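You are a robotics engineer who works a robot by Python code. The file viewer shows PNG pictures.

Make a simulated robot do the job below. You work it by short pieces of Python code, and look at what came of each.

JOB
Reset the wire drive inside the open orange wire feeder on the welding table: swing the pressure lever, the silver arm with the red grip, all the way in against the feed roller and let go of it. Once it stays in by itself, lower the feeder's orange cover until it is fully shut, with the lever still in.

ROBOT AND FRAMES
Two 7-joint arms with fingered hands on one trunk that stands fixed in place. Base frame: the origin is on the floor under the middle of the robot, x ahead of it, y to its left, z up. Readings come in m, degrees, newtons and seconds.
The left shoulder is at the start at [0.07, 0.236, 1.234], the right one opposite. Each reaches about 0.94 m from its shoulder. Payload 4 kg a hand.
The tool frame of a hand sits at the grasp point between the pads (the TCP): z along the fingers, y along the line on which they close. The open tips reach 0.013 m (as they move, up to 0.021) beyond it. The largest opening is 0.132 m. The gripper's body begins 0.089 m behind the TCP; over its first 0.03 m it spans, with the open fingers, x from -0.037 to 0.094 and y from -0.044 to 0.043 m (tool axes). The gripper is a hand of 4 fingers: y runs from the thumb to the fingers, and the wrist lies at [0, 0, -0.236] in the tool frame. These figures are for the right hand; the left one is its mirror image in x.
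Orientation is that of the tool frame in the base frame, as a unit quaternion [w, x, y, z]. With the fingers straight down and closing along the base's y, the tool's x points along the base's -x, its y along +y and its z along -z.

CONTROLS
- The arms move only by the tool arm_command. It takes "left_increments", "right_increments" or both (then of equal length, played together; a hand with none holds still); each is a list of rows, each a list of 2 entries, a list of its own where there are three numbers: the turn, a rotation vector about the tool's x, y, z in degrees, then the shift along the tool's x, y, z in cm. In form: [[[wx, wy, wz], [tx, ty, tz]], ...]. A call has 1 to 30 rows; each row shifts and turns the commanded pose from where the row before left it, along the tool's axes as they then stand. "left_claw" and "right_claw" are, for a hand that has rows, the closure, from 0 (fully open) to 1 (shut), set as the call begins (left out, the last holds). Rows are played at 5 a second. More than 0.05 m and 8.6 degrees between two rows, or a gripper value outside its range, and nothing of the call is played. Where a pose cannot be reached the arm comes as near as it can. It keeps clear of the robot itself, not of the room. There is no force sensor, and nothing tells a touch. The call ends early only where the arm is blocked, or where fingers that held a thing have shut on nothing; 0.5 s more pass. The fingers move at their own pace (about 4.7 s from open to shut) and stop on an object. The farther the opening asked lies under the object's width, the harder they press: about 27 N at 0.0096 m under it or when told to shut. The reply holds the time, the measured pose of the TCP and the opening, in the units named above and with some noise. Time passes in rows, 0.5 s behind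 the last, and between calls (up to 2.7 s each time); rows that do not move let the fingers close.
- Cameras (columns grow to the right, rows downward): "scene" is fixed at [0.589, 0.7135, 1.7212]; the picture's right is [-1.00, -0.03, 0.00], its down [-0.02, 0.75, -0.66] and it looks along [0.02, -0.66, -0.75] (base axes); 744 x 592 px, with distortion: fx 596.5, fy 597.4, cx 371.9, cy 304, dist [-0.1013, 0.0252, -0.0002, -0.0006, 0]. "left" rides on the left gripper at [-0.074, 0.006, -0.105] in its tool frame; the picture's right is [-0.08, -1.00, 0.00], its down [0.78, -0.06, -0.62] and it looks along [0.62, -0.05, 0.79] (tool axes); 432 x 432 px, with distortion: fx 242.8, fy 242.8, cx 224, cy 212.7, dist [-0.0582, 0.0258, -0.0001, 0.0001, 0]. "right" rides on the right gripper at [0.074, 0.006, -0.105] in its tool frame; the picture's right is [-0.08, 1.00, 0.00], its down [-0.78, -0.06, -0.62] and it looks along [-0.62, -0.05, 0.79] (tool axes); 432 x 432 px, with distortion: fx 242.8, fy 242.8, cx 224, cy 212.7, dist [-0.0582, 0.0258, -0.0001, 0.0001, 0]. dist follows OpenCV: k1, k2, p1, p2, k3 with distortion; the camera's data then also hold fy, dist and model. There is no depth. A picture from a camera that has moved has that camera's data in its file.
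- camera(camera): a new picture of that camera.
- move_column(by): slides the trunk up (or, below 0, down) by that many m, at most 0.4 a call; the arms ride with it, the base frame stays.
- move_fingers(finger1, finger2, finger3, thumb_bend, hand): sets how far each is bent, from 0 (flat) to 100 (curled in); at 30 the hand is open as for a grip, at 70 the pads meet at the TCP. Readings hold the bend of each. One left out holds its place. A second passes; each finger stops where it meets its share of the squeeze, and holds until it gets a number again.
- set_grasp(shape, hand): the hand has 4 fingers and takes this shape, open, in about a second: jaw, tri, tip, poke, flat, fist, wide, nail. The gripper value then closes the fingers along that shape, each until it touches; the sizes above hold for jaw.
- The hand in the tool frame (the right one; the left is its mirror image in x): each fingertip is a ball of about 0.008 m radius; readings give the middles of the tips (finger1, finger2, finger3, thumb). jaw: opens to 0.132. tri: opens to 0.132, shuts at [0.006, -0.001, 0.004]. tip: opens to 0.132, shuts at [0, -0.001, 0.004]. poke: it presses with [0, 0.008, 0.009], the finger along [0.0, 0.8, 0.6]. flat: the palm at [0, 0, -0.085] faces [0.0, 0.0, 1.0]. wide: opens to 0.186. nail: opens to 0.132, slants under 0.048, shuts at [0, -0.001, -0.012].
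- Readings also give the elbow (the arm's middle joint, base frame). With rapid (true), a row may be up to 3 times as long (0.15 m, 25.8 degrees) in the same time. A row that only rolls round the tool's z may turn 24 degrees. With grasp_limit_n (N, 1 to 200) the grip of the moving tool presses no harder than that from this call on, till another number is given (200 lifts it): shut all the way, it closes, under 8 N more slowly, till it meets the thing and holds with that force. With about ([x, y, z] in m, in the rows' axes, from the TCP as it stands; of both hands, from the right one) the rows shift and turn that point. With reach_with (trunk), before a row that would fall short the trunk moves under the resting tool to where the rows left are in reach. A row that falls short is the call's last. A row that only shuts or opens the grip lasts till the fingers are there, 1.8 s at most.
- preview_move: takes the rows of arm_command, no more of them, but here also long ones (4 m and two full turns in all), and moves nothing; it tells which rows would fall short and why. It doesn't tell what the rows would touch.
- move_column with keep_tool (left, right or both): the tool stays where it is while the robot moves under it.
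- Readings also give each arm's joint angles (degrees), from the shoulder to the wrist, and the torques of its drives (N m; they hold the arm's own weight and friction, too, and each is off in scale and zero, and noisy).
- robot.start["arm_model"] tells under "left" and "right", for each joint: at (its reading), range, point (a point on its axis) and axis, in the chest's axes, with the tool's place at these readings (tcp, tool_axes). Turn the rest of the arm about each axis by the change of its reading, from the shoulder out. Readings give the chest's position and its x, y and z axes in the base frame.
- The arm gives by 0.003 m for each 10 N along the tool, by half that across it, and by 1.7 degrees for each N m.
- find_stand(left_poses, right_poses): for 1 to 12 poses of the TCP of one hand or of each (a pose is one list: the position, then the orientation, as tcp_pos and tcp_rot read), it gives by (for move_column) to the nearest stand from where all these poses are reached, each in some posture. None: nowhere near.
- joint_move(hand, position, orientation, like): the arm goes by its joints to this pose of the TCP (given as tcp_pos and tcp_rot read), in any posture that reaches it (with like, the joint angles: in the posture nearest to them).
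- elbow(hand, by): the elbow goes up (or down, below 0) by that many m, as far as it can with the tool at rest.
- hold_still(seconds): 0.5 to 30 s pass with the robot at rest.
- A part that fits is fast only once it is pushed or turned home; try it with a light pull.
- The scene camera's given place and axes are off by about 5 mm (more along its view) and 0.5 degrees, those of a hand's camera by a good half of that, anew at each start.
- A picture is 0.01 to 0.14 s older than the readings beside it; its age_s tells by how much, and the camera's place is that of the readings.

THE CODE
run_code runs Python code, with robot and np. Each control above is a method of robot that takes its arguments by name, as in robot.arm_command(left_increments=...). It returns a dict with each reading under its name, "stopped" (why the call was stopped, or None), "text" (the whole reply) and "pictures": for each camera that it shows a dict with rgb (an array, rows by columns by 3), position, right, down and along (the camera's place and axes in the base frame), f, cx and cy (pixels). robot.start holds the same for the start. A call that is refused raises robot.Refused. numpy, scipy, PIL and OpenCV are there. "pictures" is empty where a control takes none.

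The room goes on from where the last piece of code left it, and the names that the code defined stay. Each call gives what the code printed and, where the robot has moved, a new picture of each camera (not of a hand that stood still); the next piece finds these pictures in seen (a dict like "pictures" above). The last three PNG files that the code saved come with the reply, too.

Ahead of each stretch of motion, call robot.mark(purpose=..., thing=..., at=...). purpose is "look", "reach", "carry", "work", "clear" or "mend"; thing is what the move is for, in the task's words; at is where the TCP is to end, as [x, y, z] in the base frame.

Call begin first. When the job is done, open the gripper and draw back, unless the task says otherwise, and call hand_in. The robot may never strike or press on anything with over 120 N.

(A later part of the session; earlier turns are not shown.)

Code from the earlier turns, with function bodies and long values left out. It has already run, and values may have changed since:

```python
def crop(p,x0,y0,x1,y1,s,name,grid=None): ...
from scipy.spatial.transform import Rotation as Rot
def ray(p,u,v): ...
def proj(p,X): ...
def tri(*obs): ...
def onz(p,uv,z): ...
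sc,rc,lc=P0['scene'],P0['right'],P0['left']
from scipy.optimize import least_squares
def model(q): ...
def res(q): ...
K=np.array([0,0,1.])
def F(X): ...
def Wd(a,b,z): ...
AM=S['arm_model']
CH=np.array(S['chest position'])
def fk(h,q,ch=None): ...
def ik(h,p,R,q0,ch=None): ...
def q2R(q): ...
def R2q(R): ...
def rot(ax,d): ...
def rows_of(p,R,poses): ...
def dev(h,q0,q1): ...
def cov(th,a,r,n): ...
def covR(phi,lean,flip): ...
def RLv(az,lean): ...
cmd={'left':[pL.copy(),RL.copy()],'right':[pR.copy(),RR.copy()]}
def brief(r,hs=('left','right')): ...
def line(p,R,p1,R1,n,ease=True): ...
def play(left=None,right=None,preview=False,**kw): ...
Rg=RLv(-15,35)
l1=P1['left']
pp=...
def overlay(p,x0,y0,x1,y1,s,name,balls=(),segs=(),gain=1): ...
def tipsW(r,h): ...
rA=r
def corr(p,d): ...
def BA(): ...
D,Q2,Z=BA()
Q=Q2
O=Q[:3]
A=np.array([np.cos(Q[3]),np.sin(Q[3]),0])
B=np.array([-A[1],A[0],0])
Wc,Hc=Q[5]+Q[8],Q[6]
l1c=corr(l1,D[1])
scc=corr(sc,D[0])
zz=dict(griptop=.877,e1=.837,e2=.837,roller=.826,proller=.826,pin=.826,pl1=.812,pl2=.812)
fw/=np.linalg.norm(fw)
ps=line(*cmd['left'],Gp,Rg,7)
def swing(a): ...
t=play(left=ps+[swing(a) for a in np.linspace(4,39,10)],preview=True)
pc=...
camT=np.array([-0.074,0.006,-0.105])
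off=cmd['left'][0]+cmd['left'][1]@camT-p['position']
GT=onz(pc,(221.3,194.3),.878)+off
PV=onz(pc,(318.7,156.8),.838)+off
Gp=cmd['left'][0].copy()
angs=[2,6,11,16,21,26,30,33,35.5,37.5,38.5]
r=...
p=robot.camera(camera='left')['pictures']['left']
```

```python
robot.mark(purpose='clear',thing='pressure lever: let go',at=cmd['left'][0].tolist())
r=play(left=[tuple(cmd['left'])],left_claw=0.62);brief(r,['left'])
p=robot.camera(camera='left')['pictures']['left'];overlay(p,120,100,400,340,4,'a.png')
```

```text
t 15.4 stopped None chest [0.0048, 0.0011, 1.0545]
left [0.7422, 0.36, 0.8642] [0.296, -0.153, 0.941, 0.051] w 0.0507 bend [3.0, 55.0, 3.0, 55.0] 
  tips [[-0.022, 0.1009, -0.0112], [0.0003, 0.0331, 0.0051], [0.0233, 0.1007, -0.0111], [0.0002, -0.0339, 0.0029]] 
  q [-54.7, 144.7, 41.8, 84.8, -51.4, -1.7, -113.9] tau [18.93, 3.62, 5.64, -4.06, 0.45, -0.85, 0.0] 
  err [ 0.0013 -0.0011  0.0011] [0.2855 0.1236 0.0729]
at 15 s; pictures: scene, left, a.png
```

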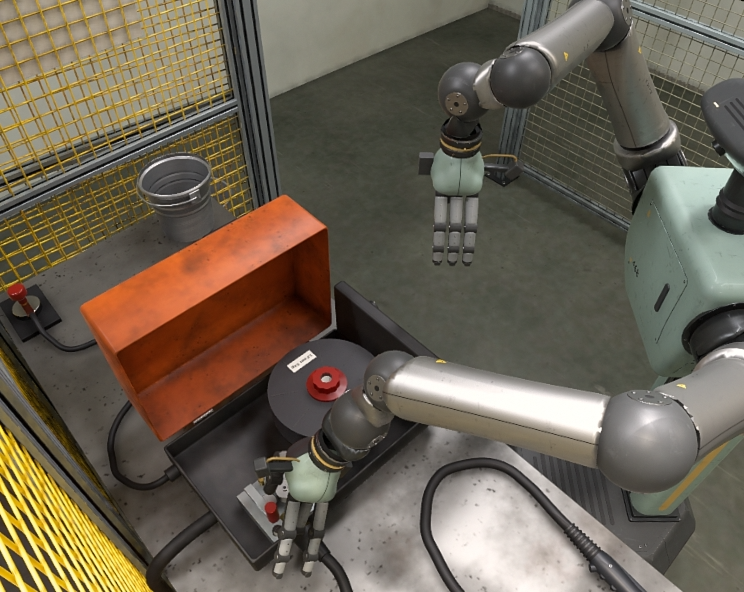

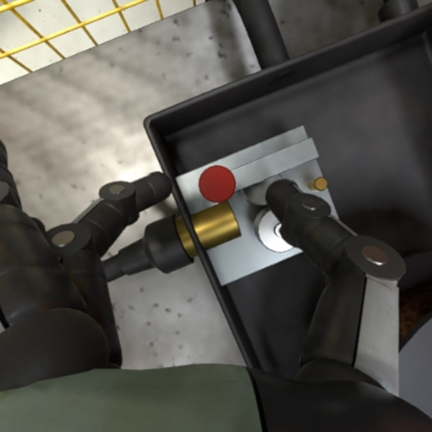

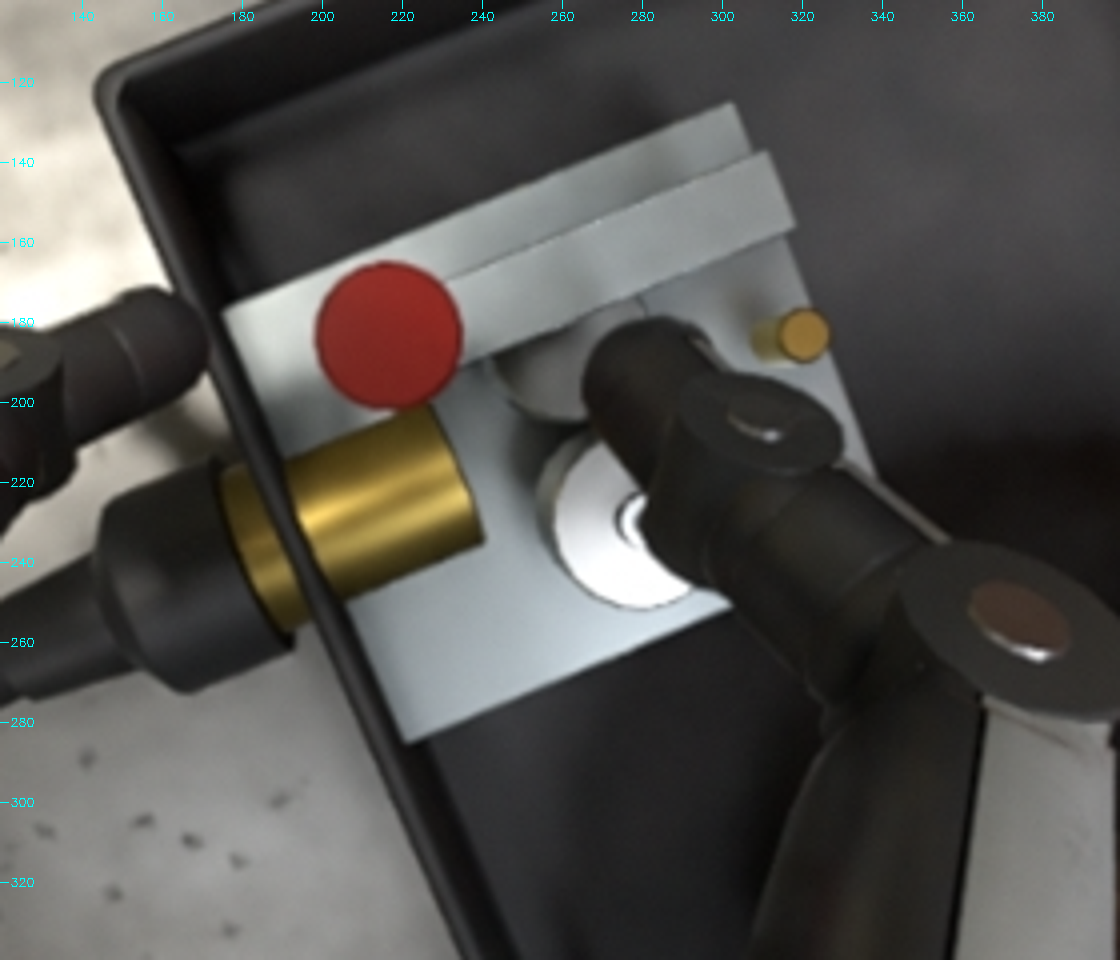

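```python
l3=p
camL=dict(l1);camL.update(position=np.array([-0.074,0.006,-0.105]))
Rm=q2R(rA['left_tcp_rot'])
for k in ('right','down','along'): camL[k]=Rm.T@l1[k]
camL=corr(camL,D[1])
def onx(uv,x): o,d=ray(camL,*uv);return o+d*(x-o[0])/d[0]
for n,uv,x in [('f30 d',(42,140),-.034),('f30 m',(12,183),-.035),('f54 d',(116,189),-.011),('f54 m',(68,237),-.012),('f58 d',(127,187),-.011),('f58 m',(75,236),-.012),('f67 d',(155,187),-.011),('f67 m',(101,232),-.012),('t30 d',(374,210),-.012),('t30 m',(381,257),-.013),('t53 d',(315,203),-.012),('t53 m',(378,256),-.013),('t67 d',(274,200),-.012),('t67 m',(341,243),-.013)]:
    print(n,onx(uv,x))
qR=np.array(r['right_joint angles']);pR=np.array(r['right_tcp_pos']);RR=q2R(r['right_tcp_rot'])
for dz in (0,-.06,-.12,-.18):
 for a in (.06,.1):
  for lean0,lean1,phi1 in ((35,35,30),(40,40,45),(45,45,30),(45,45,45),(50,50,40),(40,20,50)):
    p1=cov(87.7,a,Wc-.012,Hc-.025);R1=covR(87.5+25,lean0,0);q=qR.copy();rv=Rot.from_matrix(RR.T@R1).as_rotvec();em=0;p0=pR+(dz+.18)*K
    for s in np.linspace(.25,1,4):
        q,e=ik('right',p0+(p1-p0)*s,RR@Rot.from_rotvec(rv*s).as_matrix(),q,CH+dz*K)
    qa,ea=q,e
    for s in np.linspace(.2,1,5):
        q,e=ik('right',cov(87.7*(1-s),a,Wc-.012,Hc-.025),covR(112.5+(phi1-112.5)*s,lean0+(lean1-lean0)*s,0),q,CH+dz*K);em=max(e,em)
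    print(dz,a,lean0,lean1,phi1,qa.round(0).astype(int),round(ea),q.round(0).astype(int),round(em))
```

```text
f30 d [-0.034   0.0664 -0.0239]
f30 m [-0.035   0.0561 -0.0537]
f54 d [-0.011   0.0464 -0.018 ]
f54 m [-0.012   0.0511 -0.0494]
f58 d [-0.011   0.0423 -0.0159]
f58 m [-0.012   0.0491 -0.0487]
f67 d [-0.011   0.0303 -0.0144]
f67 m [-0.012   0.0415 -0.046 ]
t30 d [-0.012  -0.0669 -0.0221]
t30 m [-0.013  -0.0543 -0.0512]
t53 d [-0.012  -0.0405 -0.0199]
t53 m [-0.013  -0.0534 -0.0508]
t67 d [-0.012  -0.0221 -0.0198]
t67 m [-0.013  -0.0422 -0.0454]
0 0.06 35 35 30 [ 107   12 -126   44  -28   53   30] 0 [  56  -21  -82   67  -79 -104    3] 2
0 0.06 40 40 45 [ 107   18 -121   52  -25   45   31] 0 [  84  -21 -107   79  -82  -59   42] 5
0 0.06 45 45 30 [ 106   22 -119   59  -22   38   32] 0 [ 66 -17 -96  76 -82 -92  19] 0
0 0.06 45 45 45 [ 106   22 -119   59  -22   38   32] 0 [  88  -21 -113   84  -77  -59   46] 0
0 0.06 50 50 40 [ 105   26 -118   65  -17   31   32] 0 [  87  -21 -116   85  -75  -66   45] 0
0 0.06 40 20 50 [ 107   18 -121   52  -25   45   31] 0 [  90  -21 -105   72  -82  -36   40] 52
0 0.1 35 35 30 [ 101    0 -134   22  -17   65   40] 0 [ 63 -21 -92  65 -46 -93 -21] 2
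0 0.1 40 40 45 [ 103    8 -125   36  -22   52   33] 0 [ 77 -21 -99  69 -72 -67  22] 0
0 0.1 45 45 30 [ 103   14 -120   46  -21   43   33] 0 [  73  -21 -104   70  -63  -81    8] 0
0 0.1 45 45 45 [ 103   14 -120   46  -21   43   33] 0 [  85  -21 -110   75  -67  -60   30] 0
0 0.1 50 50 40 [ 103   18 -118   53  -17   35   33] 0 [  86  -21 -115   78  -62  -64   28] 0
0 0.1 40 20 50 [ 103    8 -125   36  -22   52   33] 0 [ 52 -21 -74  65   0 -98 -72] 6
-0.06 0.06 35 35 30 [ 112   10 -127   40  -30   59   31] 0 [  53  -19  -72   77  -72 -111  -15] 0
-0.06 0.06 40 40 45 [ 112   16 -121   50  -29   49   31] 0 [  98  -21 -108   86  -82  -46   49] 14
-0.06 0.06 45 45 30 [ 111   21 -118   58  -26   41   33] 0 [  90  -21 -110   83  -82  -65   37] 35
-0.06 0.06 45 45 45 [ 111   21 -118   58  -26   41   33] 0 [  97  -21 -110   89  -82  -51   52] 1
-0.06 0.06 50 50 40 [ 110   26 -116   64  -22   35   34] 0 [  96  -21 -112   91  -82  -59   51] 2
-0.06 0.06 40 20 50 [ 112   16 -121   50  -29   49   31] 0 [ 103  -21 -106   78  -82  -23   46] 53
-0.06 0.1 35 35 30 [ 104   -2 -138   16  -12   72   48] 0 [ 62 -21 -80  69 -56 -99 -21] 5
-0.06 0.1 40 40 45 [ 108    6 -126   33  -24   58   35] 0 [ 83 -21 -94  72 -82 -63  27] 5
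-0.06 0.1 45 45 30 [ 108   12 -120   44  -24   47   34] 0 [ 73 -21 -92  72 -81 -85  14] 0
-0.06 0.1 45 45 45 [ 108   12 -120   44  -24   47   34] 0 [  92  -21 -105   79  -76  -55   36] 0
-0.06 0.1 50 50 40 [ 107   18 -116   52  -21   39   34] 0 [  93  -21 -110   82  -72  -60   36] 0
-0.06 0.1 40 20 50 [ 108    6 -126   33  -24   58   35] 0 [  95  -21 -100   68  -82  -33   34] 64
-0.12 0.06 35 35 30 [ 115    6 -130   33  -30   67   34] 0 [ 111  -21 -111   90  -82  -38   45] 67
-0.12 0.06 40 40 45 [ 116   13 -122   44  -32   56   32] 0 [ 110  -21 -107   90  -82  -36   52] 12
-0.12 0.06 45 45 30 [ 116   19 -118   53  -30   47   33] 0 [ 108  -21 -111   93  -82  -49   46] 39
-0.12 0.06 45 45 45 [ 116   19 -118   53  -30   47   33] 0 [ 109  -21 -108   93  -82  -41   55] 1
-0.12 0.06 50 50 40 [ 115   24 -115   61  -26   39   35] 0 [ 108  -21 -110   95  -82  -49   55] 3
-0.12 0.06 40 20 50 [ 116   13 -122   44  -32   56   32] 0 [ 114  -21 -105   81  -82  -14   47] 50
-0.12 0.1 35 35 30 [ 106   -3 -141   10    0   78   61] 6 [  62  -21  -71   74  -55 -105  -32] 4
-0.12 0.1 40 40 45 [ 111    2 -130   25  -22   66   40] 0 [ 100  -21 -100   78  -82  -45   38] 13
-0.12 0.1 45 45 30 [ 112   10 -121   38  -27   53   35] 0 [ 66 -19 -74  77 -82 -98  -3] 0
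-0.12 0.1 45 45 45 [ 112   10 -121   38  -27   53   35] 0 [ 100  -21 -102   81  -80  -48   40] 0
-0.12 0.1 50 50 40 [ 112   16 -116   48  -25   44   35] 0 [ 102  -21 -107   85  -77  -53   41] 0
-0.12 0.1 40 20 50 [ 111    2 -130   25  -22   66   40] 0 [ 108  -21 -101   72  -82  -20   38] 64
-0.18 0.06 35 35 30 [ 116    2 -136   22  -22   78   43] 0 [ 122  -21 -108   93  -82  -28   47] 60
-0.18 0.06 40 40 45 [ 119    9 -126   35  -32   65   35] 0 [ 119  -21 -104   91  -82  -27   52] 6
-0.18 0.06 45 45 30 [ 120   16 -119   46  -32   54   34] 0 [ 119  -21 -109   96  -82  -38   49] 33
-0.18 0.06 45 45 45 [ 120   16 -119   46  -32   54   34] 0 [ 123  -21 -108   95  -77  -29   56] 0
-0.18 0.06 50 50 40 [ 119   21 -115   55  -30   45   35] 0 [ 121  -21 -109   98  -79  -38   56] 0
-0.18 0.06 40 20 50 [ 119    9 -126   35  -32   65   35] 0 [ 123  -21 -104   81  -82   -5   46] 47
-0.18 0.1 35 35 30 [ 110   -3 -141   10    0   81   64] 17 [ 113  -21 -105   83  -82  -37   36] 63
-0.18 0.1 40 40 45 [ 109   -2 -139   10    0   78   63] 2 [111 -21 -99  80 -82 -34  40] 13
-0.18 0.1 45 45 30 [ 115    5 -125   28  -25   63   40] 0 [ 109  -21 -104   85  -82  -48   35] 30
-0.18 0.1 45 45 45 [ 115    5 -125   28  -25   63   40] 0 [ 112  -21 -102   84  -80  -37   43] 0
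-0.18 0.1 50 50 40 [ 116   12 -117   41  -27   50   37] 0 [ 113  -21 -106   88  -77  -42   44] 0
-0.18 0.1 40 20 50 [ 109   -2 -139   10    0   78   63] 2 [ 117  -21 -101   73  -82  -11   39] 63
at 15 s; pictures: none, as the robot has not moved
```

```python
def bez(p0,R0,pc_,p1,R1,n,rs=0.,re=1.):
    rv=Rot.from_matrix(R0.T@R1).as_rotvec();out=[]
    for i in range(1,n+1):
        s=i/n;s=.4*s+.6*(3*s*s-2*s**3);u=np.clip((s-rs)/(re-rs),0,1)
        out.append(((1-s)**2*p0+2*s*(1-s)*pc_+s*s*p1,R0@Rot.from_rotvec(rv*u).as_matrix()))
    return out
p0,R0=cmd['left'];parkL=np.array([.51,.48,1.04])
psL=bez(p0,R0,p0-.13*R0[:,2],parkL,RLv(5,25),11,rs=.2)
print(play(left=psL,preview=True))
def handpts(w):
    y=w/2+.008;u=(0.074-y)/(0.074-.0337);out=[]
    fd=np.array([.0664+(.0464-.0664)*u,-.024+.006*u]);fm=np.array([.056-.004*u,-.052])
    for j,x in enumerate((.023,0,-.023)):
        out+=[(f'f{j+1}tip',[x,y,.0055],.008),(f'f{j+1}d',[x,*fd],.011),(f'f{j+1}m',[x,*fm],.012),(f'f{j+1}b',[x,.035,-.09],.013)]
    out+=[('ttip',[0,-y-.002,.004],.008),('td',[0,-.067+.0265*u,-.021],.012),('tm',[0,-.054,-.051],.014)]
    for x in (-.04,0,.04):
        for yy in (-.044,-.02,0,.02,.044): out.append(('palm',[x,yy,-.085],0))
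    for x in (.05,.06,.075,.094):
        for yy in (-.012,.024):
            for z in (-.089,-.125): out.append(('cam',[x,yy,z],0))
    return out
def sdbox(x,lo,hi):
    d=np.maximum(np.array(lo)-x,x-np.array(hi));return np.linalg.norm(np.maximum(d,0))+min(d.max(),0)
def tocov(X,th):
    t=np.radians(th);v=X-O;return np.array([v@A,v@(np.cos(t)*B+np.sin(t)*K),v@(-np.sin(t)*B+np.cos(t)*K)])
def clear(p,R,w,th):
    o={}
    for n,x,rad in handpts(w):
        X=p+R@np.array(x);d=min(sdbox(tocov(X,th),[0,.007,0],[.377,Wc,Hc]),sdbox(F(X),[-.029,.007,.77],[-.007,.267,.94]),sdbox(F(X),[-.06,.02,.78],[-.02,.25,.905]))-rad
        o[n]=round(min(o.get(n,9),d),4)
    return {k:float(v) for k,v in o.items()}
TH0=np.degrees(Q[7])
def hold(th,offs,lean,w,a=.05):
    R=covR(th+offs,lean,0);y=w/2+.008
    f=tocov(O+R@np.array([.023,y,.0055]),th);t=tocov(O+R@np.array([0,-y-.002,.004]),th)
    return cov(th,a,Wc+.008-f[1],Hc+.008-t[2]),R
cmd['right']=[np.mean([x['right_tcp_pos'] for x in (r,rA)],0),q2R(r['right_tcp_rot'])]
for o0,o1,lean in ((36,44,45),(40,40,45),(38,44,48),(42,42,50)):
    W0=.07;p1,R1=hold(TH0,o0,lean,W0)
    print('\n',o0,o1,lean,p1,F(p1),'f1',tocov(p1+R1@np.array([.023,W0/2+.008,.0055]),TH0),'th',tocov(p1+R1@np.array([0,-W0/2-.01,.004]),TH0))
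    print(clear(p1,R1,W0,TH0));print(clear(*hold(0,o1,lean,W0),W0,0))
    psR=bez(*cmd['right'],p1-.14*R1[:,2],p1,R1,14,re=.85)
    print([min(clear(p,R,.11,TH0).values()) for p,R in psR])
    arc=[hold(TH0+(-1.5-TH0)*s,o0+(o1-o0)*s,lean,W0) for s in np.linspace(1/15,1,15)]
    print(play(right=psR+arc,preview=True))
```

```text
every row is in reach
left fingertips at the last pose, as now bent (base frame): [[0.518, 0.581, 1.06], [0.51, 0.512, 1.036], [0.477, 0.577, 1.041], [0.515, 0.445, 1.037]]

 36 44 45 [ 0.7749 -0.0422  1.0877] [ 0.05   -0.0745  1.0877] f1 [0.0376 0.2704 0.0382] th [0.0528 0.2327 0.1196]
{'f1tip': -0.0, 'f1d': 0.0159, 'f1m': 0.0348, 'f1b': 0.0522, 'f2tip': 0.0132, 'f2d': 0.0291, 'f2m': 0.0479, 'f2b': 0.0594, 'f3tip': 0.0263, 'f3d': 0.0423, 'f3m': 0.061, 'f3b': 0.0712, 'ttip': -0.0, 'td': 0.0077, 'tm': 0.0241, 'palm': 0.0413, 'cam': 0.0504}
{'f1tip': 0.0, 'f1d': 0.0152, 'f1m': 0.0278, 'f1b': 0.0334, 'f2tip': 0.0117, 'f2d': 0.0269, 'f2m': 0.0431, 'f2b': 0.0451, 'f3tip': 0.0234, 'f3d': 0.0386, 'f3m': 0.0555, 'f3b': 0.0575, 'ttip': 0.0, 'td': 0.0094, 'tm': 0.0275, 'palm': 0.0128, 'cam': 0.0193}
[0.1469, 0.127, 0.0998, 0.0757, 0.0606, 0.0583, 0.0593, 0.0417, 0.0287, 0.0263, 0.0264, 0.024, 0.0175, 0.0118]
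right hand would fall short: row 28 (row 28: the arm would meet the robot's body; short by 0.029 m and 5.0 degrees; another posture of the arm reaches the last pose; with reach_with the robot looks for a place from which the rows are in reach)
right fingertips at the last pose, as now bent (base frame): [[0.507, 0.209, 0.839], [0.51, 0.229, 0.85], [0.513, 0.249, 0.861], [0.579, 0.157, 0.96]]

 40 40 45 [ 0.7765 -0.0437  1.0845] [ 0.05   -0.0767  1.0845] f1 [0.0376 0.2704 0.041 ] th [0.0528 0.2271 0.1196]
{'f1tip': -0.0, 'f1d': 0.0156, 'f1m': 0.0336, 'f1b': 0.0492, 'f2tip': 0.0125, 'f2d': 0.0281, 'f2m': 0.046, 'f2b': 0.0554, 'f3tip': 0.0249, 'f3d': 0.0405, 'f3m': 0.0584, 'f3b': 0.0665, 'ttip': -0.0, 'td': 0.0086, 'tm': 0.0259, 'palm': 0.0406, 'cam': 0.0492}
{'f1tip': 0.0, 'f1d': 0.0156, 'f1m': 0.0291, 'f1b': 0.037, 'f2tip': 0.0125, 'f2d': 0.0281, 'f2m': 0.0451, 'f2b': 0.0495, 'f3tip': 0.0249, 'f3d': 0.0405, 'f3m': 0.0584, 'f3b': 0.0625, 'ttip': 0.0, 'td': 0.0086, 'tm': 0.0259, 'palm': 0.0114, 'cam': 0.0198}
[0.1465, 0.1256, 0.0974, 0.0724, 0.057, 0.0557, 0.057, 0.0428, 0.0304, 0.0276, 0.027, 0.024, 0.0183, 0.0129]
right hand would fall short: row 27, 29 (row 27: the arm would meet the robot's body; short by 0.009 m and 2.0 degrees; another posture of the arm reaches the last pose; with reach_with the robot looks for a place from which the rows are in reach)
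right fingertips at the last pose, as now bent (base frame): [[0.508, 0.208, 0.833], [0.51, 0.228, 0.843], [0.513, 0.249, 0.853], [0.574, 0.162, 0.96]]

 38 44 48 [ 0.7756 -0.0428  1.0866] [ 0.05   -0.0754  1.0866] f1 [0.0387 0.2704 0.0391] th [0.053  0.2305 0.1196]
{'f1tip': 0.0, 'f1d': 0.0151, 'f1m': 0.0326, 'f1b': 0.0494, 'f2tip': 0.0135, 'f2d': 0.0285, 'f2m': 0.0459, 'f2b': 0.056, 'f3tip': 0.0269, 'f3d': 0.042, 'f3m': 0.0594, 'f3b': 0.0674, 'ttip': 0.0, 'td': 0.0076, 'tm': 0.0237, 'palm': 0.0411, 'cam': 0.0503}
{'f1tip': 0.0, 'f1d': 0.0145, 'f1m': 0.0261, 'f1b': 0.031, 'f2tip': 0.0123, 'f2d': 0.0268, 'f2m': 0.0415, 'f2b': 0.0431, 'f3tip': 0.0246, 'f3d': 0.0391, 'f3m': 0.0552, 'f3b': 0.0556, 'ttip': 0.0, 'td': 0.0088, 'tm': 0.0256, 'palm': 0.0122, 'cam': 0.0195}
[0.1466, 0.127, 0.0997, 0.0752, 0.0595, 0.0568, 0.0577, 0.0438, 0.0297, 0.0257, 0.0258, 0.0235, 0.0176, 0.0123]
right hand would fall short: row 28 (row 28: the arm would meet the robot's body; short by 0.017 m and 3.0 degrees; another posture of the arm reaches the last pose; with reach_with the robot looks for a place from which the rows are in reach)
right fingertips at the last pose, as now bent (base frame): [[0.507, 0.21, 0.839], [0.509, 0.23, 0.85], [0.511, 0.249, 0.862], [0.579, 0.157, 0.96]]

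 42 42 50 [ 0.7772 -0.0444  1.0837] [ 0.05   -0.0776  1.0837] f1 [0.0394 0.2704 0.0417] th [0.0531 0.2253 0.1196]
{'f1tip': -0.0, 'f1d': 0.0143, 'f1m': 0.0304, 'f1b': 0.0459, 'f2tip': 0.0131, 'f2d': 0.0273, 'f2m': 0.0432, 'f2b': 0.0512, 'f3tip': 0.0262, 'f3d': 0.0404, 'f3m': 0.0563, 'f3b': 0.0616, 'ttip': -0.0, 'td': 0.008, 'tm': 0.0243, 'palm': 0.0386, 'cam': 0.0503}
{'f1tip': 0.0, 'f1d': 0.0143, 'f1m': 0.0256, 'f1b': 0.0309, 'f2tip': 0.0131, 'f2d': 0.0273, 'f2m': 0.0415, 'f2b': 0.0438, 'f3tip': 0.0262, 'f3d': 0.0404, 'f3m': 0.0563, 'f3b': 0.0569, 'ttip': 0.0, 'td': 0.008, 'tm': 0.0235, 'palm': 0.012, 'cam': 0.016}
[0.1462, 0.1261, 0.0981, 0.0727, 0.0565, 0.0542, 0.0551, 0.0459, 0.0311, 0.026, 0.0256, 0.023, 0.0182, 0.0134]
right hand would fall short: row 28 (row 28: the arm would meet the robot's body; short by 0.019 m and 4.0 degrees; another posture of the arm reaches the last pose; with reach_with the robot looks for a place from which the rows are in reach)
right fingertips at the last pose, as now bent (base frame): [[0.509, 0.209, 0.836], [0.51, 0.229, 0.847], [0.511, 0.249, 0.859], [0.577, 0.16, 0.961]]
at 15 s; pictures: scene
```

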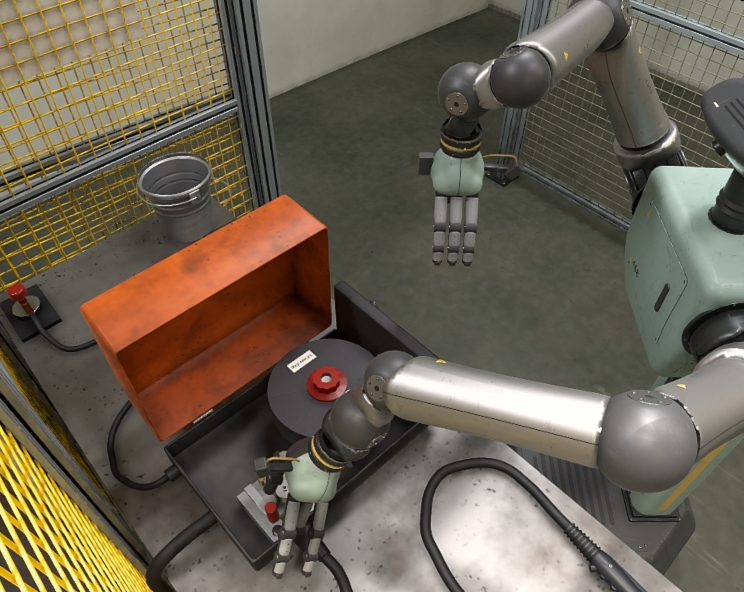

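```python
for a,o0,o1,l0,l1_ in ((.05,40,50,45,45),(.05,40,55,45,45),(.05,40,45,50,55),(.05,40,45,50,60),(.05,40,50,50,55),(.05,42,50,50,50),(.035,40,48,45,52),(.07,40,50,45,50),(.05,42,42,58,58)):
    p1,R1=hold(TH0,o0,l0,W0,a)
    psR=bez(*cmd['right'],p1-.14*R1[:,2],p1,R1,14,re=.85)
    arc=[hold(TH0+(-1.5-TH0)*s,o0+(o1-o0)*s,l0+(l1_-l0)*s,W0,a) for s in np.linspace(1/15,1,15)]
    print(a,o0,o1,l0,l1_,play(right=psR+arc,preview=True).split('\n')[0][:140])
    c=clear(*hold(0,o1,l1_,W0,a),W0,0);print('    ',c['palm'],c['cam'],robot.find_stand(right_poses=[list(map(float,p))+R2q(R) for p,R in [psR[-1]]+arc[2::4]])['text'])
```

```text
0.05 40 50 45 45 right hand would fall short: row 29 (row 29: the arm would meet the robot's body; short by 0.026 m and 5.0 degrees; another posture of the a
     0.0102 0.0199 by: 0.1
0.05 40 55 45 45 every row is in reach
     0.0107 0.0211 by: 0.1
0.05 40 45 50 55 right hand would fall short: row 29 (row 29: the arm would meet the robot's body; short by 0.017 m and 4.0 degrees; another posture of the a
     0.0136 0.0104 by: 0.1
0.05 40 45 50 60 every row is in reach
     0.0146 0.0047 by: 0.1
0.05 40 50 50 55 every row is in reach
     0.0136 0.0118 by: 0.1
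0.05 42 50 50 50 right hand would fall short: row 29 (row 29: the arm would meet the robot's body; short by 0.015 m and 3.0 degrees; another posture of the a
     0.0118 0.0193 by: 0.1
0.035 40 48 45 52 right hand would fall short: row 29 (row 29: the arm would meet the robot's body; short by 0.016 m and 3.0 degrees; another posture of the a
     0.0249 0.0256 by: 0.1
0.07 40 50 45 50 right hand would fall short: row 29 (row 29: the arm would meet the robot's body; short by 0.008 m and 2.0 degrees; another posture of the a
     -0.0005 0.0013 by: None
0.05 42 42 58 58 right hand would fall short: row 29 (row 29: the arm would meet the robot's body; short by 0.01 m and 2.0 degrees; another posture of the ar
     0.0143 0.0063 by: 0.0
at 15 s; pictures: scene
```

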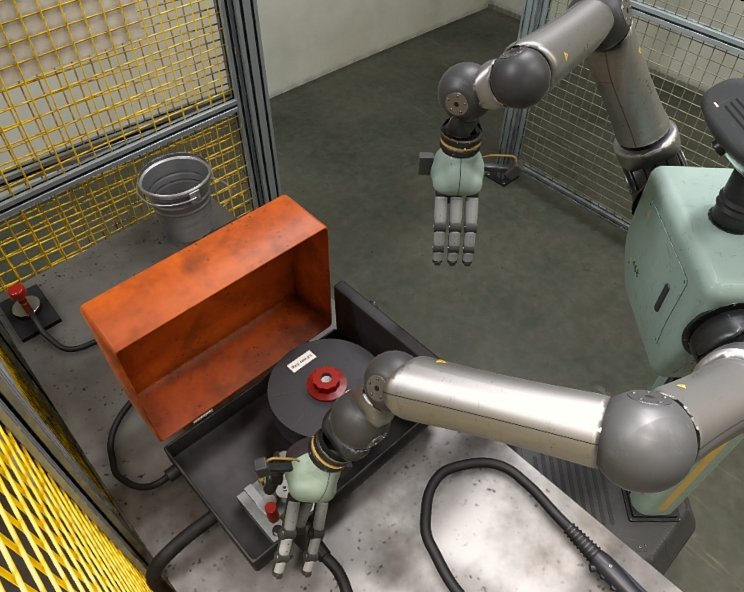

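```python
def bestj2(p,R,dz):
    rg=np.array(AM['right']['range']);q0=np.array([110+dz*-80-15,-15,-106,88,-75,-40,48.])
    def rs(q):
        a,b,_=fk('right',q,CH+dz*K);return np.concatenate([(a-p)*1000,Rot.from_matrix(b@R.T).as_rotvec()*300,[(q[1]-10)*.03]])
    lo=rg[:,0]+1.;lo[1]=-40
    f=least_squares(rs,q0,bounds=(lo,rg[:,1]-1),max_nfev=150);return f.x.round(0).astype(int),round(float(np.linalg.norm(f.fun[:6])),1)
for a,o1,ln in ((.05,44,45),(.05,50,45),(.05,55,45),(.05,50,55),(.04,52,55),(.04,55,55),(.04,45,55)):
    p,R=hold(-1.5,o1,ln,W0,a);print(a,o1,ln,[f'{bestj2(p,R,dz)[0]}' for dz in (-.18,-.08,0)])
```

```text
0.05 44 45 ['[ 120  -22 -106   96  -83  -32   58]', '[ 106  -26 -114   91  -83  -44   60]', '[  86  -23 -114   83  -83  -61   51]']
0.05 50 45 ['[ 116  -17 -101   97  -83  -34   55]', '[ 101  -19 -107   93  -83  -48   55]', '[ 59   0 -90  96 -21 -86 -36]']
0.05 55 45 ['[112 -12 -97  98 -83 -35  52]', '[  96  -13 -100   95  -83  -51   50]', '[ 57   1 -83  96 -35 -84 -26]']
0.05 50 55 ['[106 -10 -98 104 -83 -51  50]', '[ 65   4 -87 106 -28 -83 -30]', '[  68    4 -108  100    9  -78  -47]']
0.04 52 55 ['[107  -8 -97 107 -83 -50  53]', '[ 65   3 -82 107 -50 -83 -11]', '[  66    6 -107  103   17  -78  -55]']
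0.04 55 55 ['[104  -6 -94 107 -83 -51  50]', '[ 64   4 -80 107 -53 -81  -8]', '[  71    6 -104  104  -15  -76  -22]']
0.04 45 55 ['[ 114  -15 -105  106  -83  -48   59]', '[  98  -17 -111  100  -83  -62   57]', '[  72    1 -114  101   13  -82  -48]']
at 15 s; pictures: none, as the robot has not moved
```

```python
robot.mark(purpose='clear',thing='pressure lever: draw back out of the feeder',at=parkL.tolist())
r=play(left=psL,left_claw=0.3);brief(r)
rB=r
W0=.076
for a,o0,o1,l0,l1_ in ((.042,51,51,53,53),(.042,52,52,52,52),(.042,50,50,55,55),(.042,46,53,50,52),(.042,54,54,50,50)):
    p1,R1=hold(TH0,o0,l0,W0,a)
    psR=bez(*cmd['right'],p1-.14*R1[:,2],p1,R1,14,re=.85)
    arc=[hold(TH0+(-3-TH0)*s,o0+(o1-o0)*s,l0+(l1_-l0)*s,W0,a) for s in np.linspace(1/15,1,15)]
    print(a,o0,o1,l0,l1_,play(right=psR+arc,preview=True).split('\n')[0][:140])
    print('   f1',tocov(p1+R1@np.array([.023,W0/2+.008,.0055]),TH0),'th',tocov(p1+R1@np.array([0,-W0/2-.01,.004]),TH0))
    print('   ',clear(*hold(0,o1,l1_,W0,a),W0,0));print('   ',[min(clear(p,R,.11,TH0).values()) for p,R in psR])
crop(robot.camera(camera='scene')['pictures']['scene'],210,440,350,580,6,'a.png',10)
```

```text
t 18.0 stopped None chest [0.003, 0.0025, 1.0533]
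left [0.5124, 0.4789, 1.0383] [0.217, -0.045, 0.975, 0.009] w 0.0884 bend [2.0, 42.0, 2.0, 43.0] 
  tips [[-0.0231, 0.1021, -0.0122], [0.0001, 0.0536, 0.0053], [0.0232, 0.1023, -0.013], [-0.0003, -0.0556, 0.0042]] 
  q [1.8, 126.1, 15.1, 104.6, -70.0, 26.5, -143.5] tau [7.85, 10.74, 6.02, -4.61, 0.67, -0.37, 0.06] 
  err [ 0.0024 -0.0011 -0.0017] [-0.105  -0.0995  0.2599]
right [0.4844, -0.0292, 1.0818] [-0.002, 0.0, 1.0, -0.001] w 0.1317 bend [30.0, 30.0, 30.0, 30.0] 
  tips [[0.0234, 0.0742, 0.0048], [0.0001, 0.0747, 0.0051], [-0.0227, 0.0741, 0.0048], [0.0003, -0.0751, 0.0041]] 
  q [149.3, 4.4, -118.5, 81.1, -83.8, 61.1, 64.1] tau [13.78, 4.76, 3.28, -7.3, -0.11, 0.19, -0.22] 
  err [-0.0001  0.0004 -0.001 ] [ 0.      0.1146 -0.0001]
0.042 51 51 53 53 every row is in reach
   f1 [0.0326 0.2704 0.0454] th [0.0452 0.2095 0.1196]
    {'f1tip': 0.0, 'f1d': 0.0116, 'f1m': 0.0188, 'f1b': 0.0214, 'f2tip': 0.0116, 'f2d': 0.0232, 'f2m': 0.031, 'f2b': 0.0296, 'f3tip': 0.0231, 'f3d': 0.0348, 'f3m': 0.046, 'f3b': 0.0418, 'ttip': 0.0, 'td': 0.0081, 'tm': 0.0192, 'palm': 0.0195, 'cam': 0.0186}
    [0.1452, 0.125, 0.0959, 0.0693, 0.0521, 0.0491, 0.0499, 0.0475, 0.0377, 0.0262, 0.0228, 0.0197, 0.0151, 0.0107]
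0.042 52 52 52 52 every row is in reach
   f1 [0.0322 0.2704 0.0467] th [0.0452 0.2081 0.1196]
    {'f1tip': 0.0, 'f1d': 0.0117, 'f1m': 0.0189, 'f1b': 0.021, 'f2tip': 0.0112, 'f2d': 0.0229, 'f2m': 0.0308, 'f2b': 0.0291, 'f3tip': 0.0223, 'f3d': 0.034, 'f3m': 0.0457, 'f3b': 0.0415, 'ttip': 0.0, 'td': 0.0085, 'tm': 0.0202, 'palm': 0.0206, 'cam': 0.0198}
    [0.1451, 0.1244, 0.095, 0.0681, 0.051, 0.0483, 0.0492, 0.047, 0.0379, 0.0268, 0.0232, 0.0198, 0.015, 0.0105]
0.042 50 50 55 55 every row is in reach
   f1 [0.0333 0.2704 0.044 ] th [0.0453 0.2111 0.1196]
    {'f1tip': 0.0, 'f1d': 0.0113, 'f1m': 0.0182, 'f1b': 0.0211, 'f2tip': 0.0121, 'f2d': 0.0234, 'f2m': 0.0307, 'f2b': 0.0294, 'f3tip': 0.0242, 'f3d': 0.0355, 'f3m': 0.0458, 'f3b': 0.0417, 'ttip': 0.0, 'td': 0.0074, 'tm': 0.0175, 'palm': 0.0175, 'cam': 0.0162}
    [0.1453, 0.1258, 0.0973, 0.071, 0.0536, 0.0499, 0.0506, 0.0478, 0.0376, 0.0253, 0.022, 0.0193, 0.015, 0.0109]
0.042 46 53 50 52 every row is in reach
   f1 [0.0314 0.2704 0.0409] th [0.0451 0.2157 0.1196]
    {'f1tip': 0.0, 'f1d': 0.0116, 'f1m': 0.0185, 'f1b': 0.0202, 'f2tip': 0.0109, 'f2d': 0.0225, 'f2m': 0.0302, 'f2b': 0.0279, 'f3tip': 0.0218, 'f3d': 0.0334, 'f3m': 0.0448, 'f3b': 0.0405, 'ttip': 0.0, 'td': 0.0086, 'tm': 0.0204, 'palm': 0.0206, 'cam': 0.0195}
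    [0.1458, 0.1258, 0.0975, 0.0718, 0.0552, 0.0523, 0.0541, 0.0511, 0.0361, 0.0263, 0.0237, 0.0207, 0.0162, 0.0118]
0.042 54 54 50 50 every row is in reach
   f1 [0.0314 0.2704 0.0493] th [0.0451 0.2053 0.1196]
    {'f1tip': 0.0, 'f1d': 0.0118, 'f1m': 0.019, 'f1b': 0.0201, 'f2tip': 0.0104, 'f2d': 0.0222, 'f2m': 0.0303, 'f2b': 0.0281, 'f3tip': 0.0207, 'f3d': 0.0325, 'f3m': 0.0443, 'f3b': 0.0411, 'ttip': 0.0, 'td': 0.0093, 'tm': 0.0222, 'palm': 0.0198, 'cam': 0.0207}
    [0.145, 0.1232, 0.0931, 0.0656, 0.0488, 0.0466, 0.0476, 0.046, 0.0383, 0.0279, 0.024, 0.0202, 0.0149, 0.01]
at 18 s; pictures: scene, left, a.png
```

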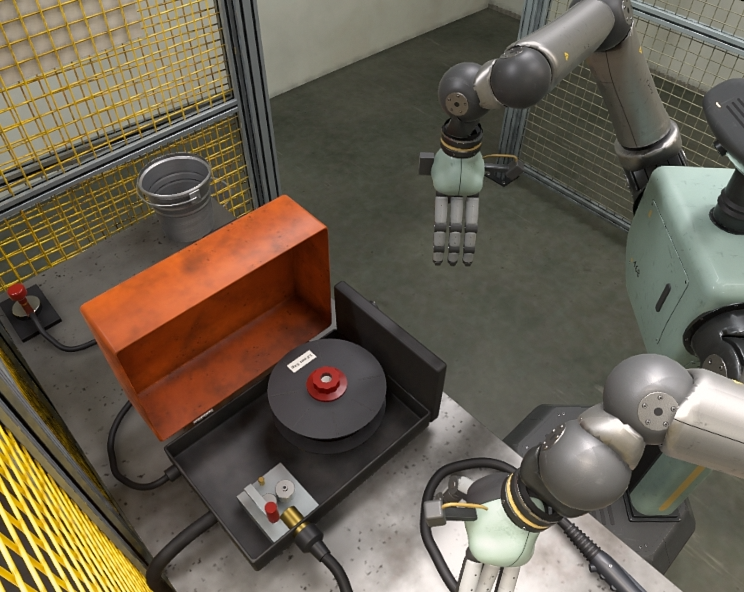

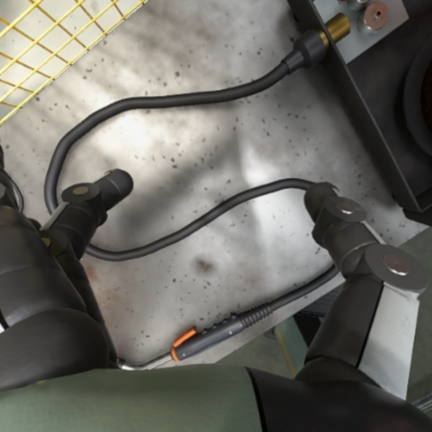

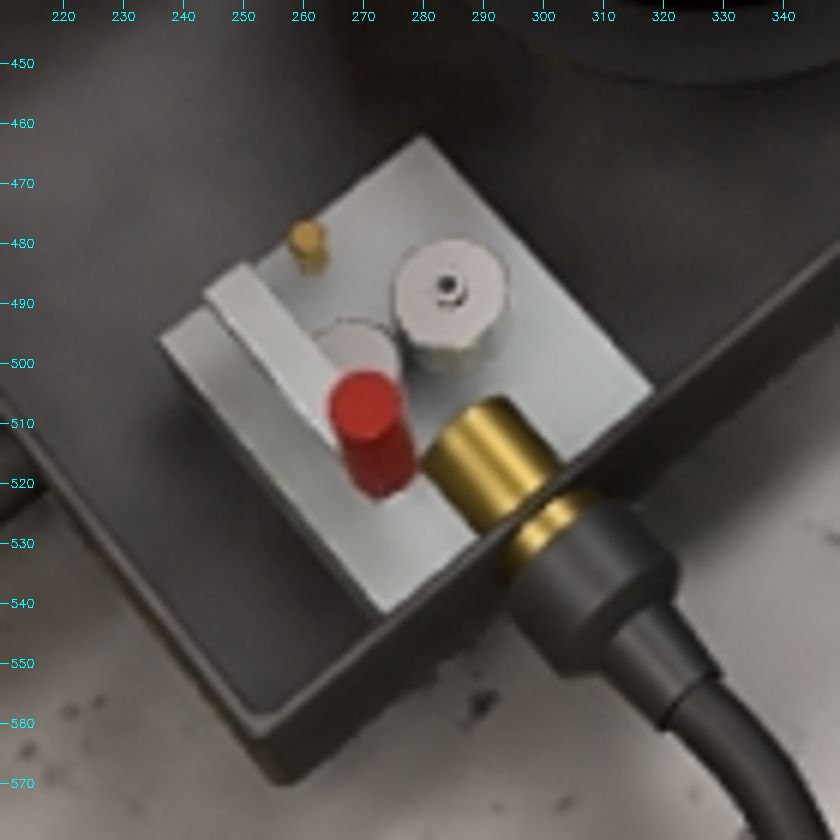

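```python
AH,OF,LN=.042,51,53
p1,R1=hold(TH0,OF,LN,W0,AH)
psR=bez(*cmd['right'],p1-.14*R1[:,2],p1,R1,17,re=.85)
robot.mark(purpose='reach',thing="feeder's orange cover",at=p1.tolist())
r=play(right=psR,right_claw=0.17);brief(r,['right']);rC=r
def coversegs(th):
    c=lambda a,r_,n:cov(th,a,r_,n);L=Q[4];g=Q[8];s=[]
    for a in (0,L): s+=[(c(a,g,0),c(a,Wc,0)),(c(a,Wc,0),c(a,Wc,Hc)),(c(a,Wc,Hc),c(a,g,Hc)),(c(a,g,Hc),c(a,g,0))]
    for r_,n in ((g,0),(Wc,0),(Wc,Hc),(g,Hc)): s.append((c(0,r_,n),c(L,r_,n)))
    return s
ps_=corr(robot.camera(camera='scene')['pictures']['scene'],D[0]);pr_=corr(robot.camera(camera='right')['pictures']['right'],D[2])
bl=[(x,.008) for x in tipsW(r,'right')]
overlay(ps_,230,110,450,340,5,'a.png',bl,coversegs(TH0))
overlay(pr_,0,0,432,432,2,'b.png',bl,[(cov(TH0,0,Wc,Hc),cov(TH0,.37,Wc,Hc)),(cov(TH0,0,Wc,Hc),cov(TH0,0,Wc,.05)),(cov(TH0,0,Wc,Hc),cov(TH0,0,.2,Hc))])
print([tocov(x,TH0) for x in tipsW(r,'right')])
```

```text
t 21.8 stopped None chest [0.0038, 0.0004, 1.053]
right [0.7745, -0.0539, 1.0749] [0.236, -0.139, 0.824, 0.496] w 0.1093 bend [37.0, 37.0, 37.0, 37.0] 
  tips [[0.0231, 0.0633, 0.0047], [0.0002, 0.0627, 0.0054], [-0.023, 0.0627, 0.005], [-0.0003, -0.0656, 0.004]] 
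  q [108.5, 28.0, -101.1, 52.8, -28.3, 53.0, 47.6] tau [22.04, -0.36, 7.7, -2.41, 1.45, 0.11, -0.13] 
  err [ 0.0004 -0.0012  0.0001] [ 0.0116 -0.0142 -0.0604]
[array([0.0313, 0.2842, 0.036 ]), array([0.0457, 0.295 , 0.0502]), array([0.0593, 0.3068, 0.0648]), array([0.0448, 0.196 , 0.1319])]
at 22 s; pictures: scene, right, a.png, b.png
```

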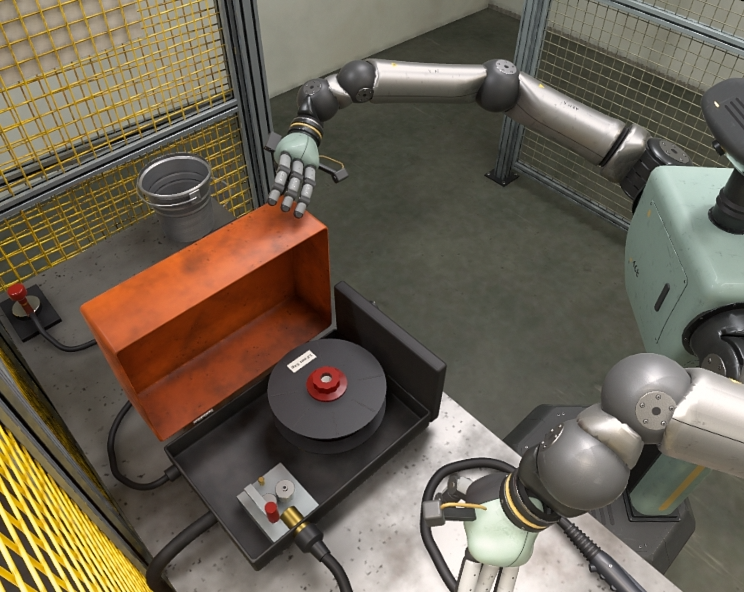

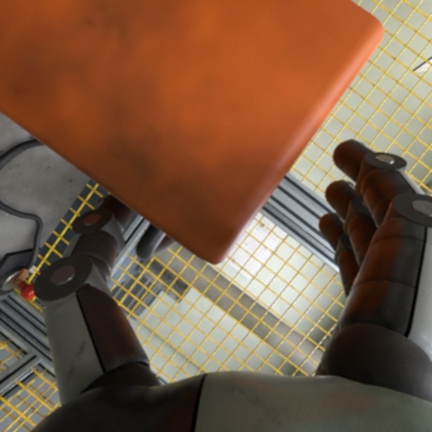

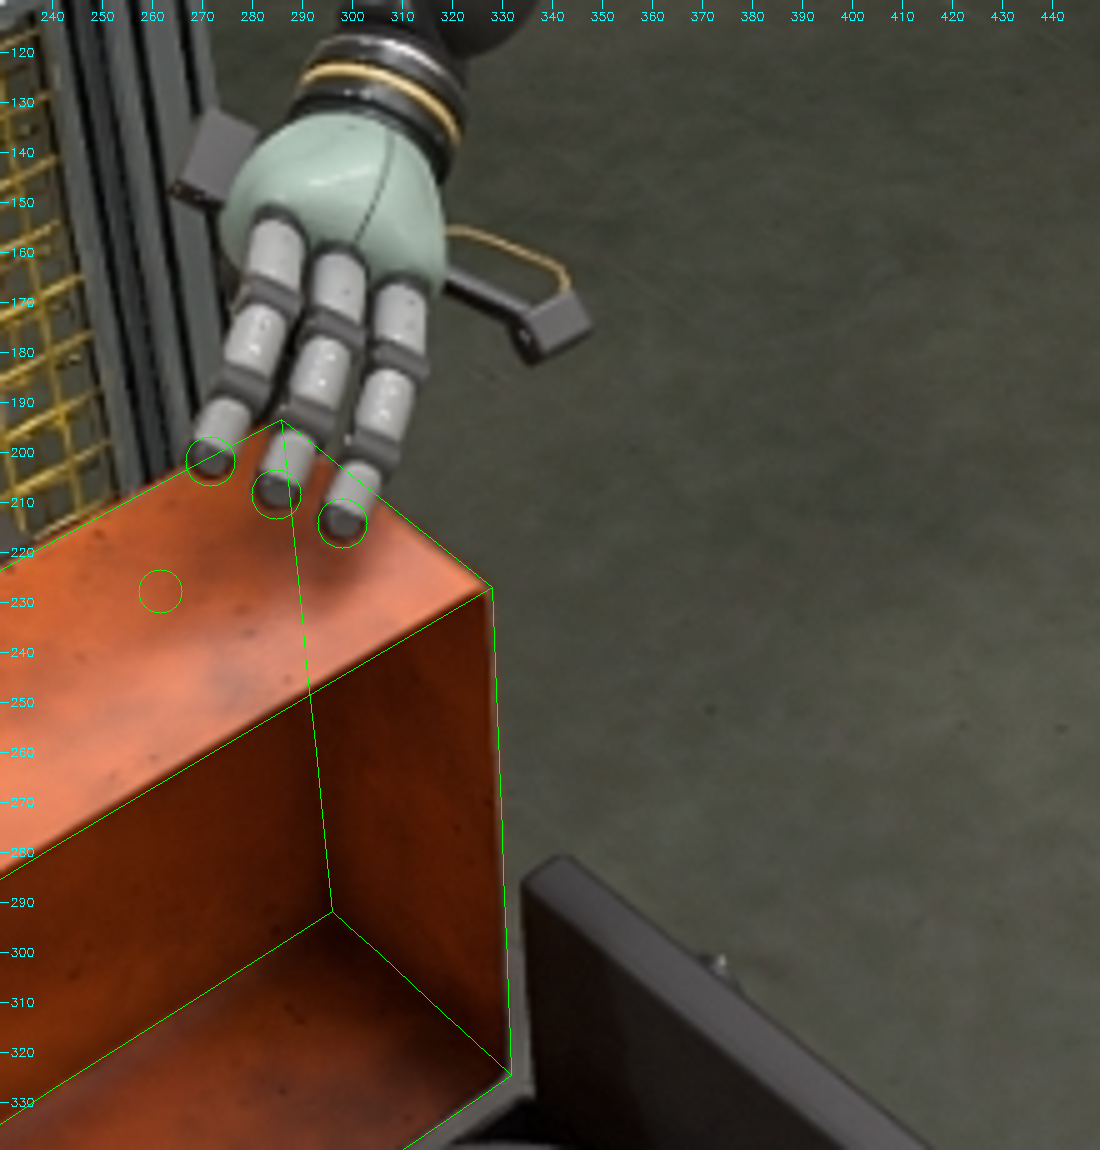

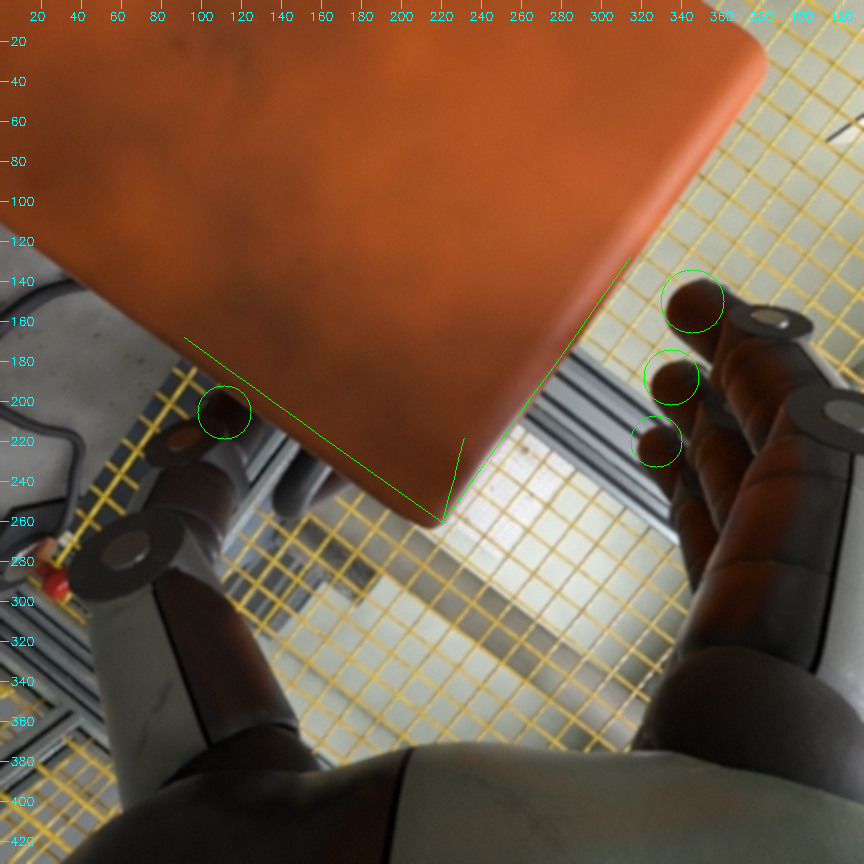

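```python
def arcpose(d): Rz=rot(A,-d);return O+Rz@(p1-O),Rz@R1
assert np.allclose(arcpose(TH0)[0],hold(0,OF,LN,W0,AH)[0],atol=1e-4)
robot.mark(purpose='work',thing="feeder's orange cover: lower it shut",at=arcpose(TH0)[0].tolist())
r=robot.move_fingers(hand='right',finger1=50,finger2=60.5,finger3=60,thumb_bend=47);brief(r,['right'])
pa=robot.camera(camera='right')['pictures']['right'];overlay(pa,0,0,432,432,2,'a.png')
ds=[1.5,4.5,9,14,19,24,29,34,38.5,42,44]
r=play(right=[arcpose(d) for d in ds]);brief(r,['right'])
def show(th,r):
    ps_=corr(robot.camera(camera='scene')['pictures']['scene'],D[0]);pr_=corr(robot.camera(camera='right')['pictures']['right'],D[2])
    overlay(ps_,100,170,480,592,3,'b.png',[(x,.008) for x in tipsW(r,'right')],coversegs(th))
    overlay(pr_,0,0,432,432,2,'c.png')
    print([tocov(x,th) for x in tipsW(r,'right')])
show(TH0-44,r)
```

```text
t 23.1 stopped None chest [0.0043, 0.0001, 1.053]
right [0.7752, -0.0549, 1.0761] [0.236, -0.138, 0.824, 0.496] w 0.0741 bend [50.0, 59.0, 60.0, 50.0] 
  tips [[0.0227, 0.0407, 0.004], [0.0003, 0.0265, 0.0057], [-0.0221, 0.0252, 0.0051], [0.0003, -0.0449, 0.0017]] 
  q [108.6, 28.0, -101.1, 52.8, -28.3, 52.8, 47.6] tau [21.69, -2.26, 7.33, -0.55, 1.11, 1.11, -0.11] 
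  err [ 0.0011 -0.0022  0.0013] [ 0.0386  0.0426 -0.1548]
t 25.8 stopped None chest [0.0026, 0.0017, 1.0538]
right [0.6335, 0.0884, 1.0611] [0.397, -0.324, 0.834, 0.206] w 0.0788 bend [49.0, 58.0, 60.0, 50.0] 
  tips [[0.0234, 0.0421, 0.0056], [-0.0008, 0.0268, 0.0064], [-0.0221, 0.0252, 0.0051], [0.0001, -0.0494, 0.0028]] 
  q [129.0, 24.5, -107.2, 99.9, -36.8, 4.6, 46.6] tau [14.96, 1.32, 6.42, -6.37, 0.23, -0.7, -0.14] 
  err [-0.0017  0.0005  0.0004] [0.1153 0.1723 0.2705]
[array([0.0313, 0.2686, 0.0469]), array([0.0466, 0.2686, 0.0712]), array([0.0584, 0.2785, 0.086 ]), array([0.0436, 0.2101, 0.12  ])]
at 26 s; pictures: scene, right, a.png, b.png, c.png
```

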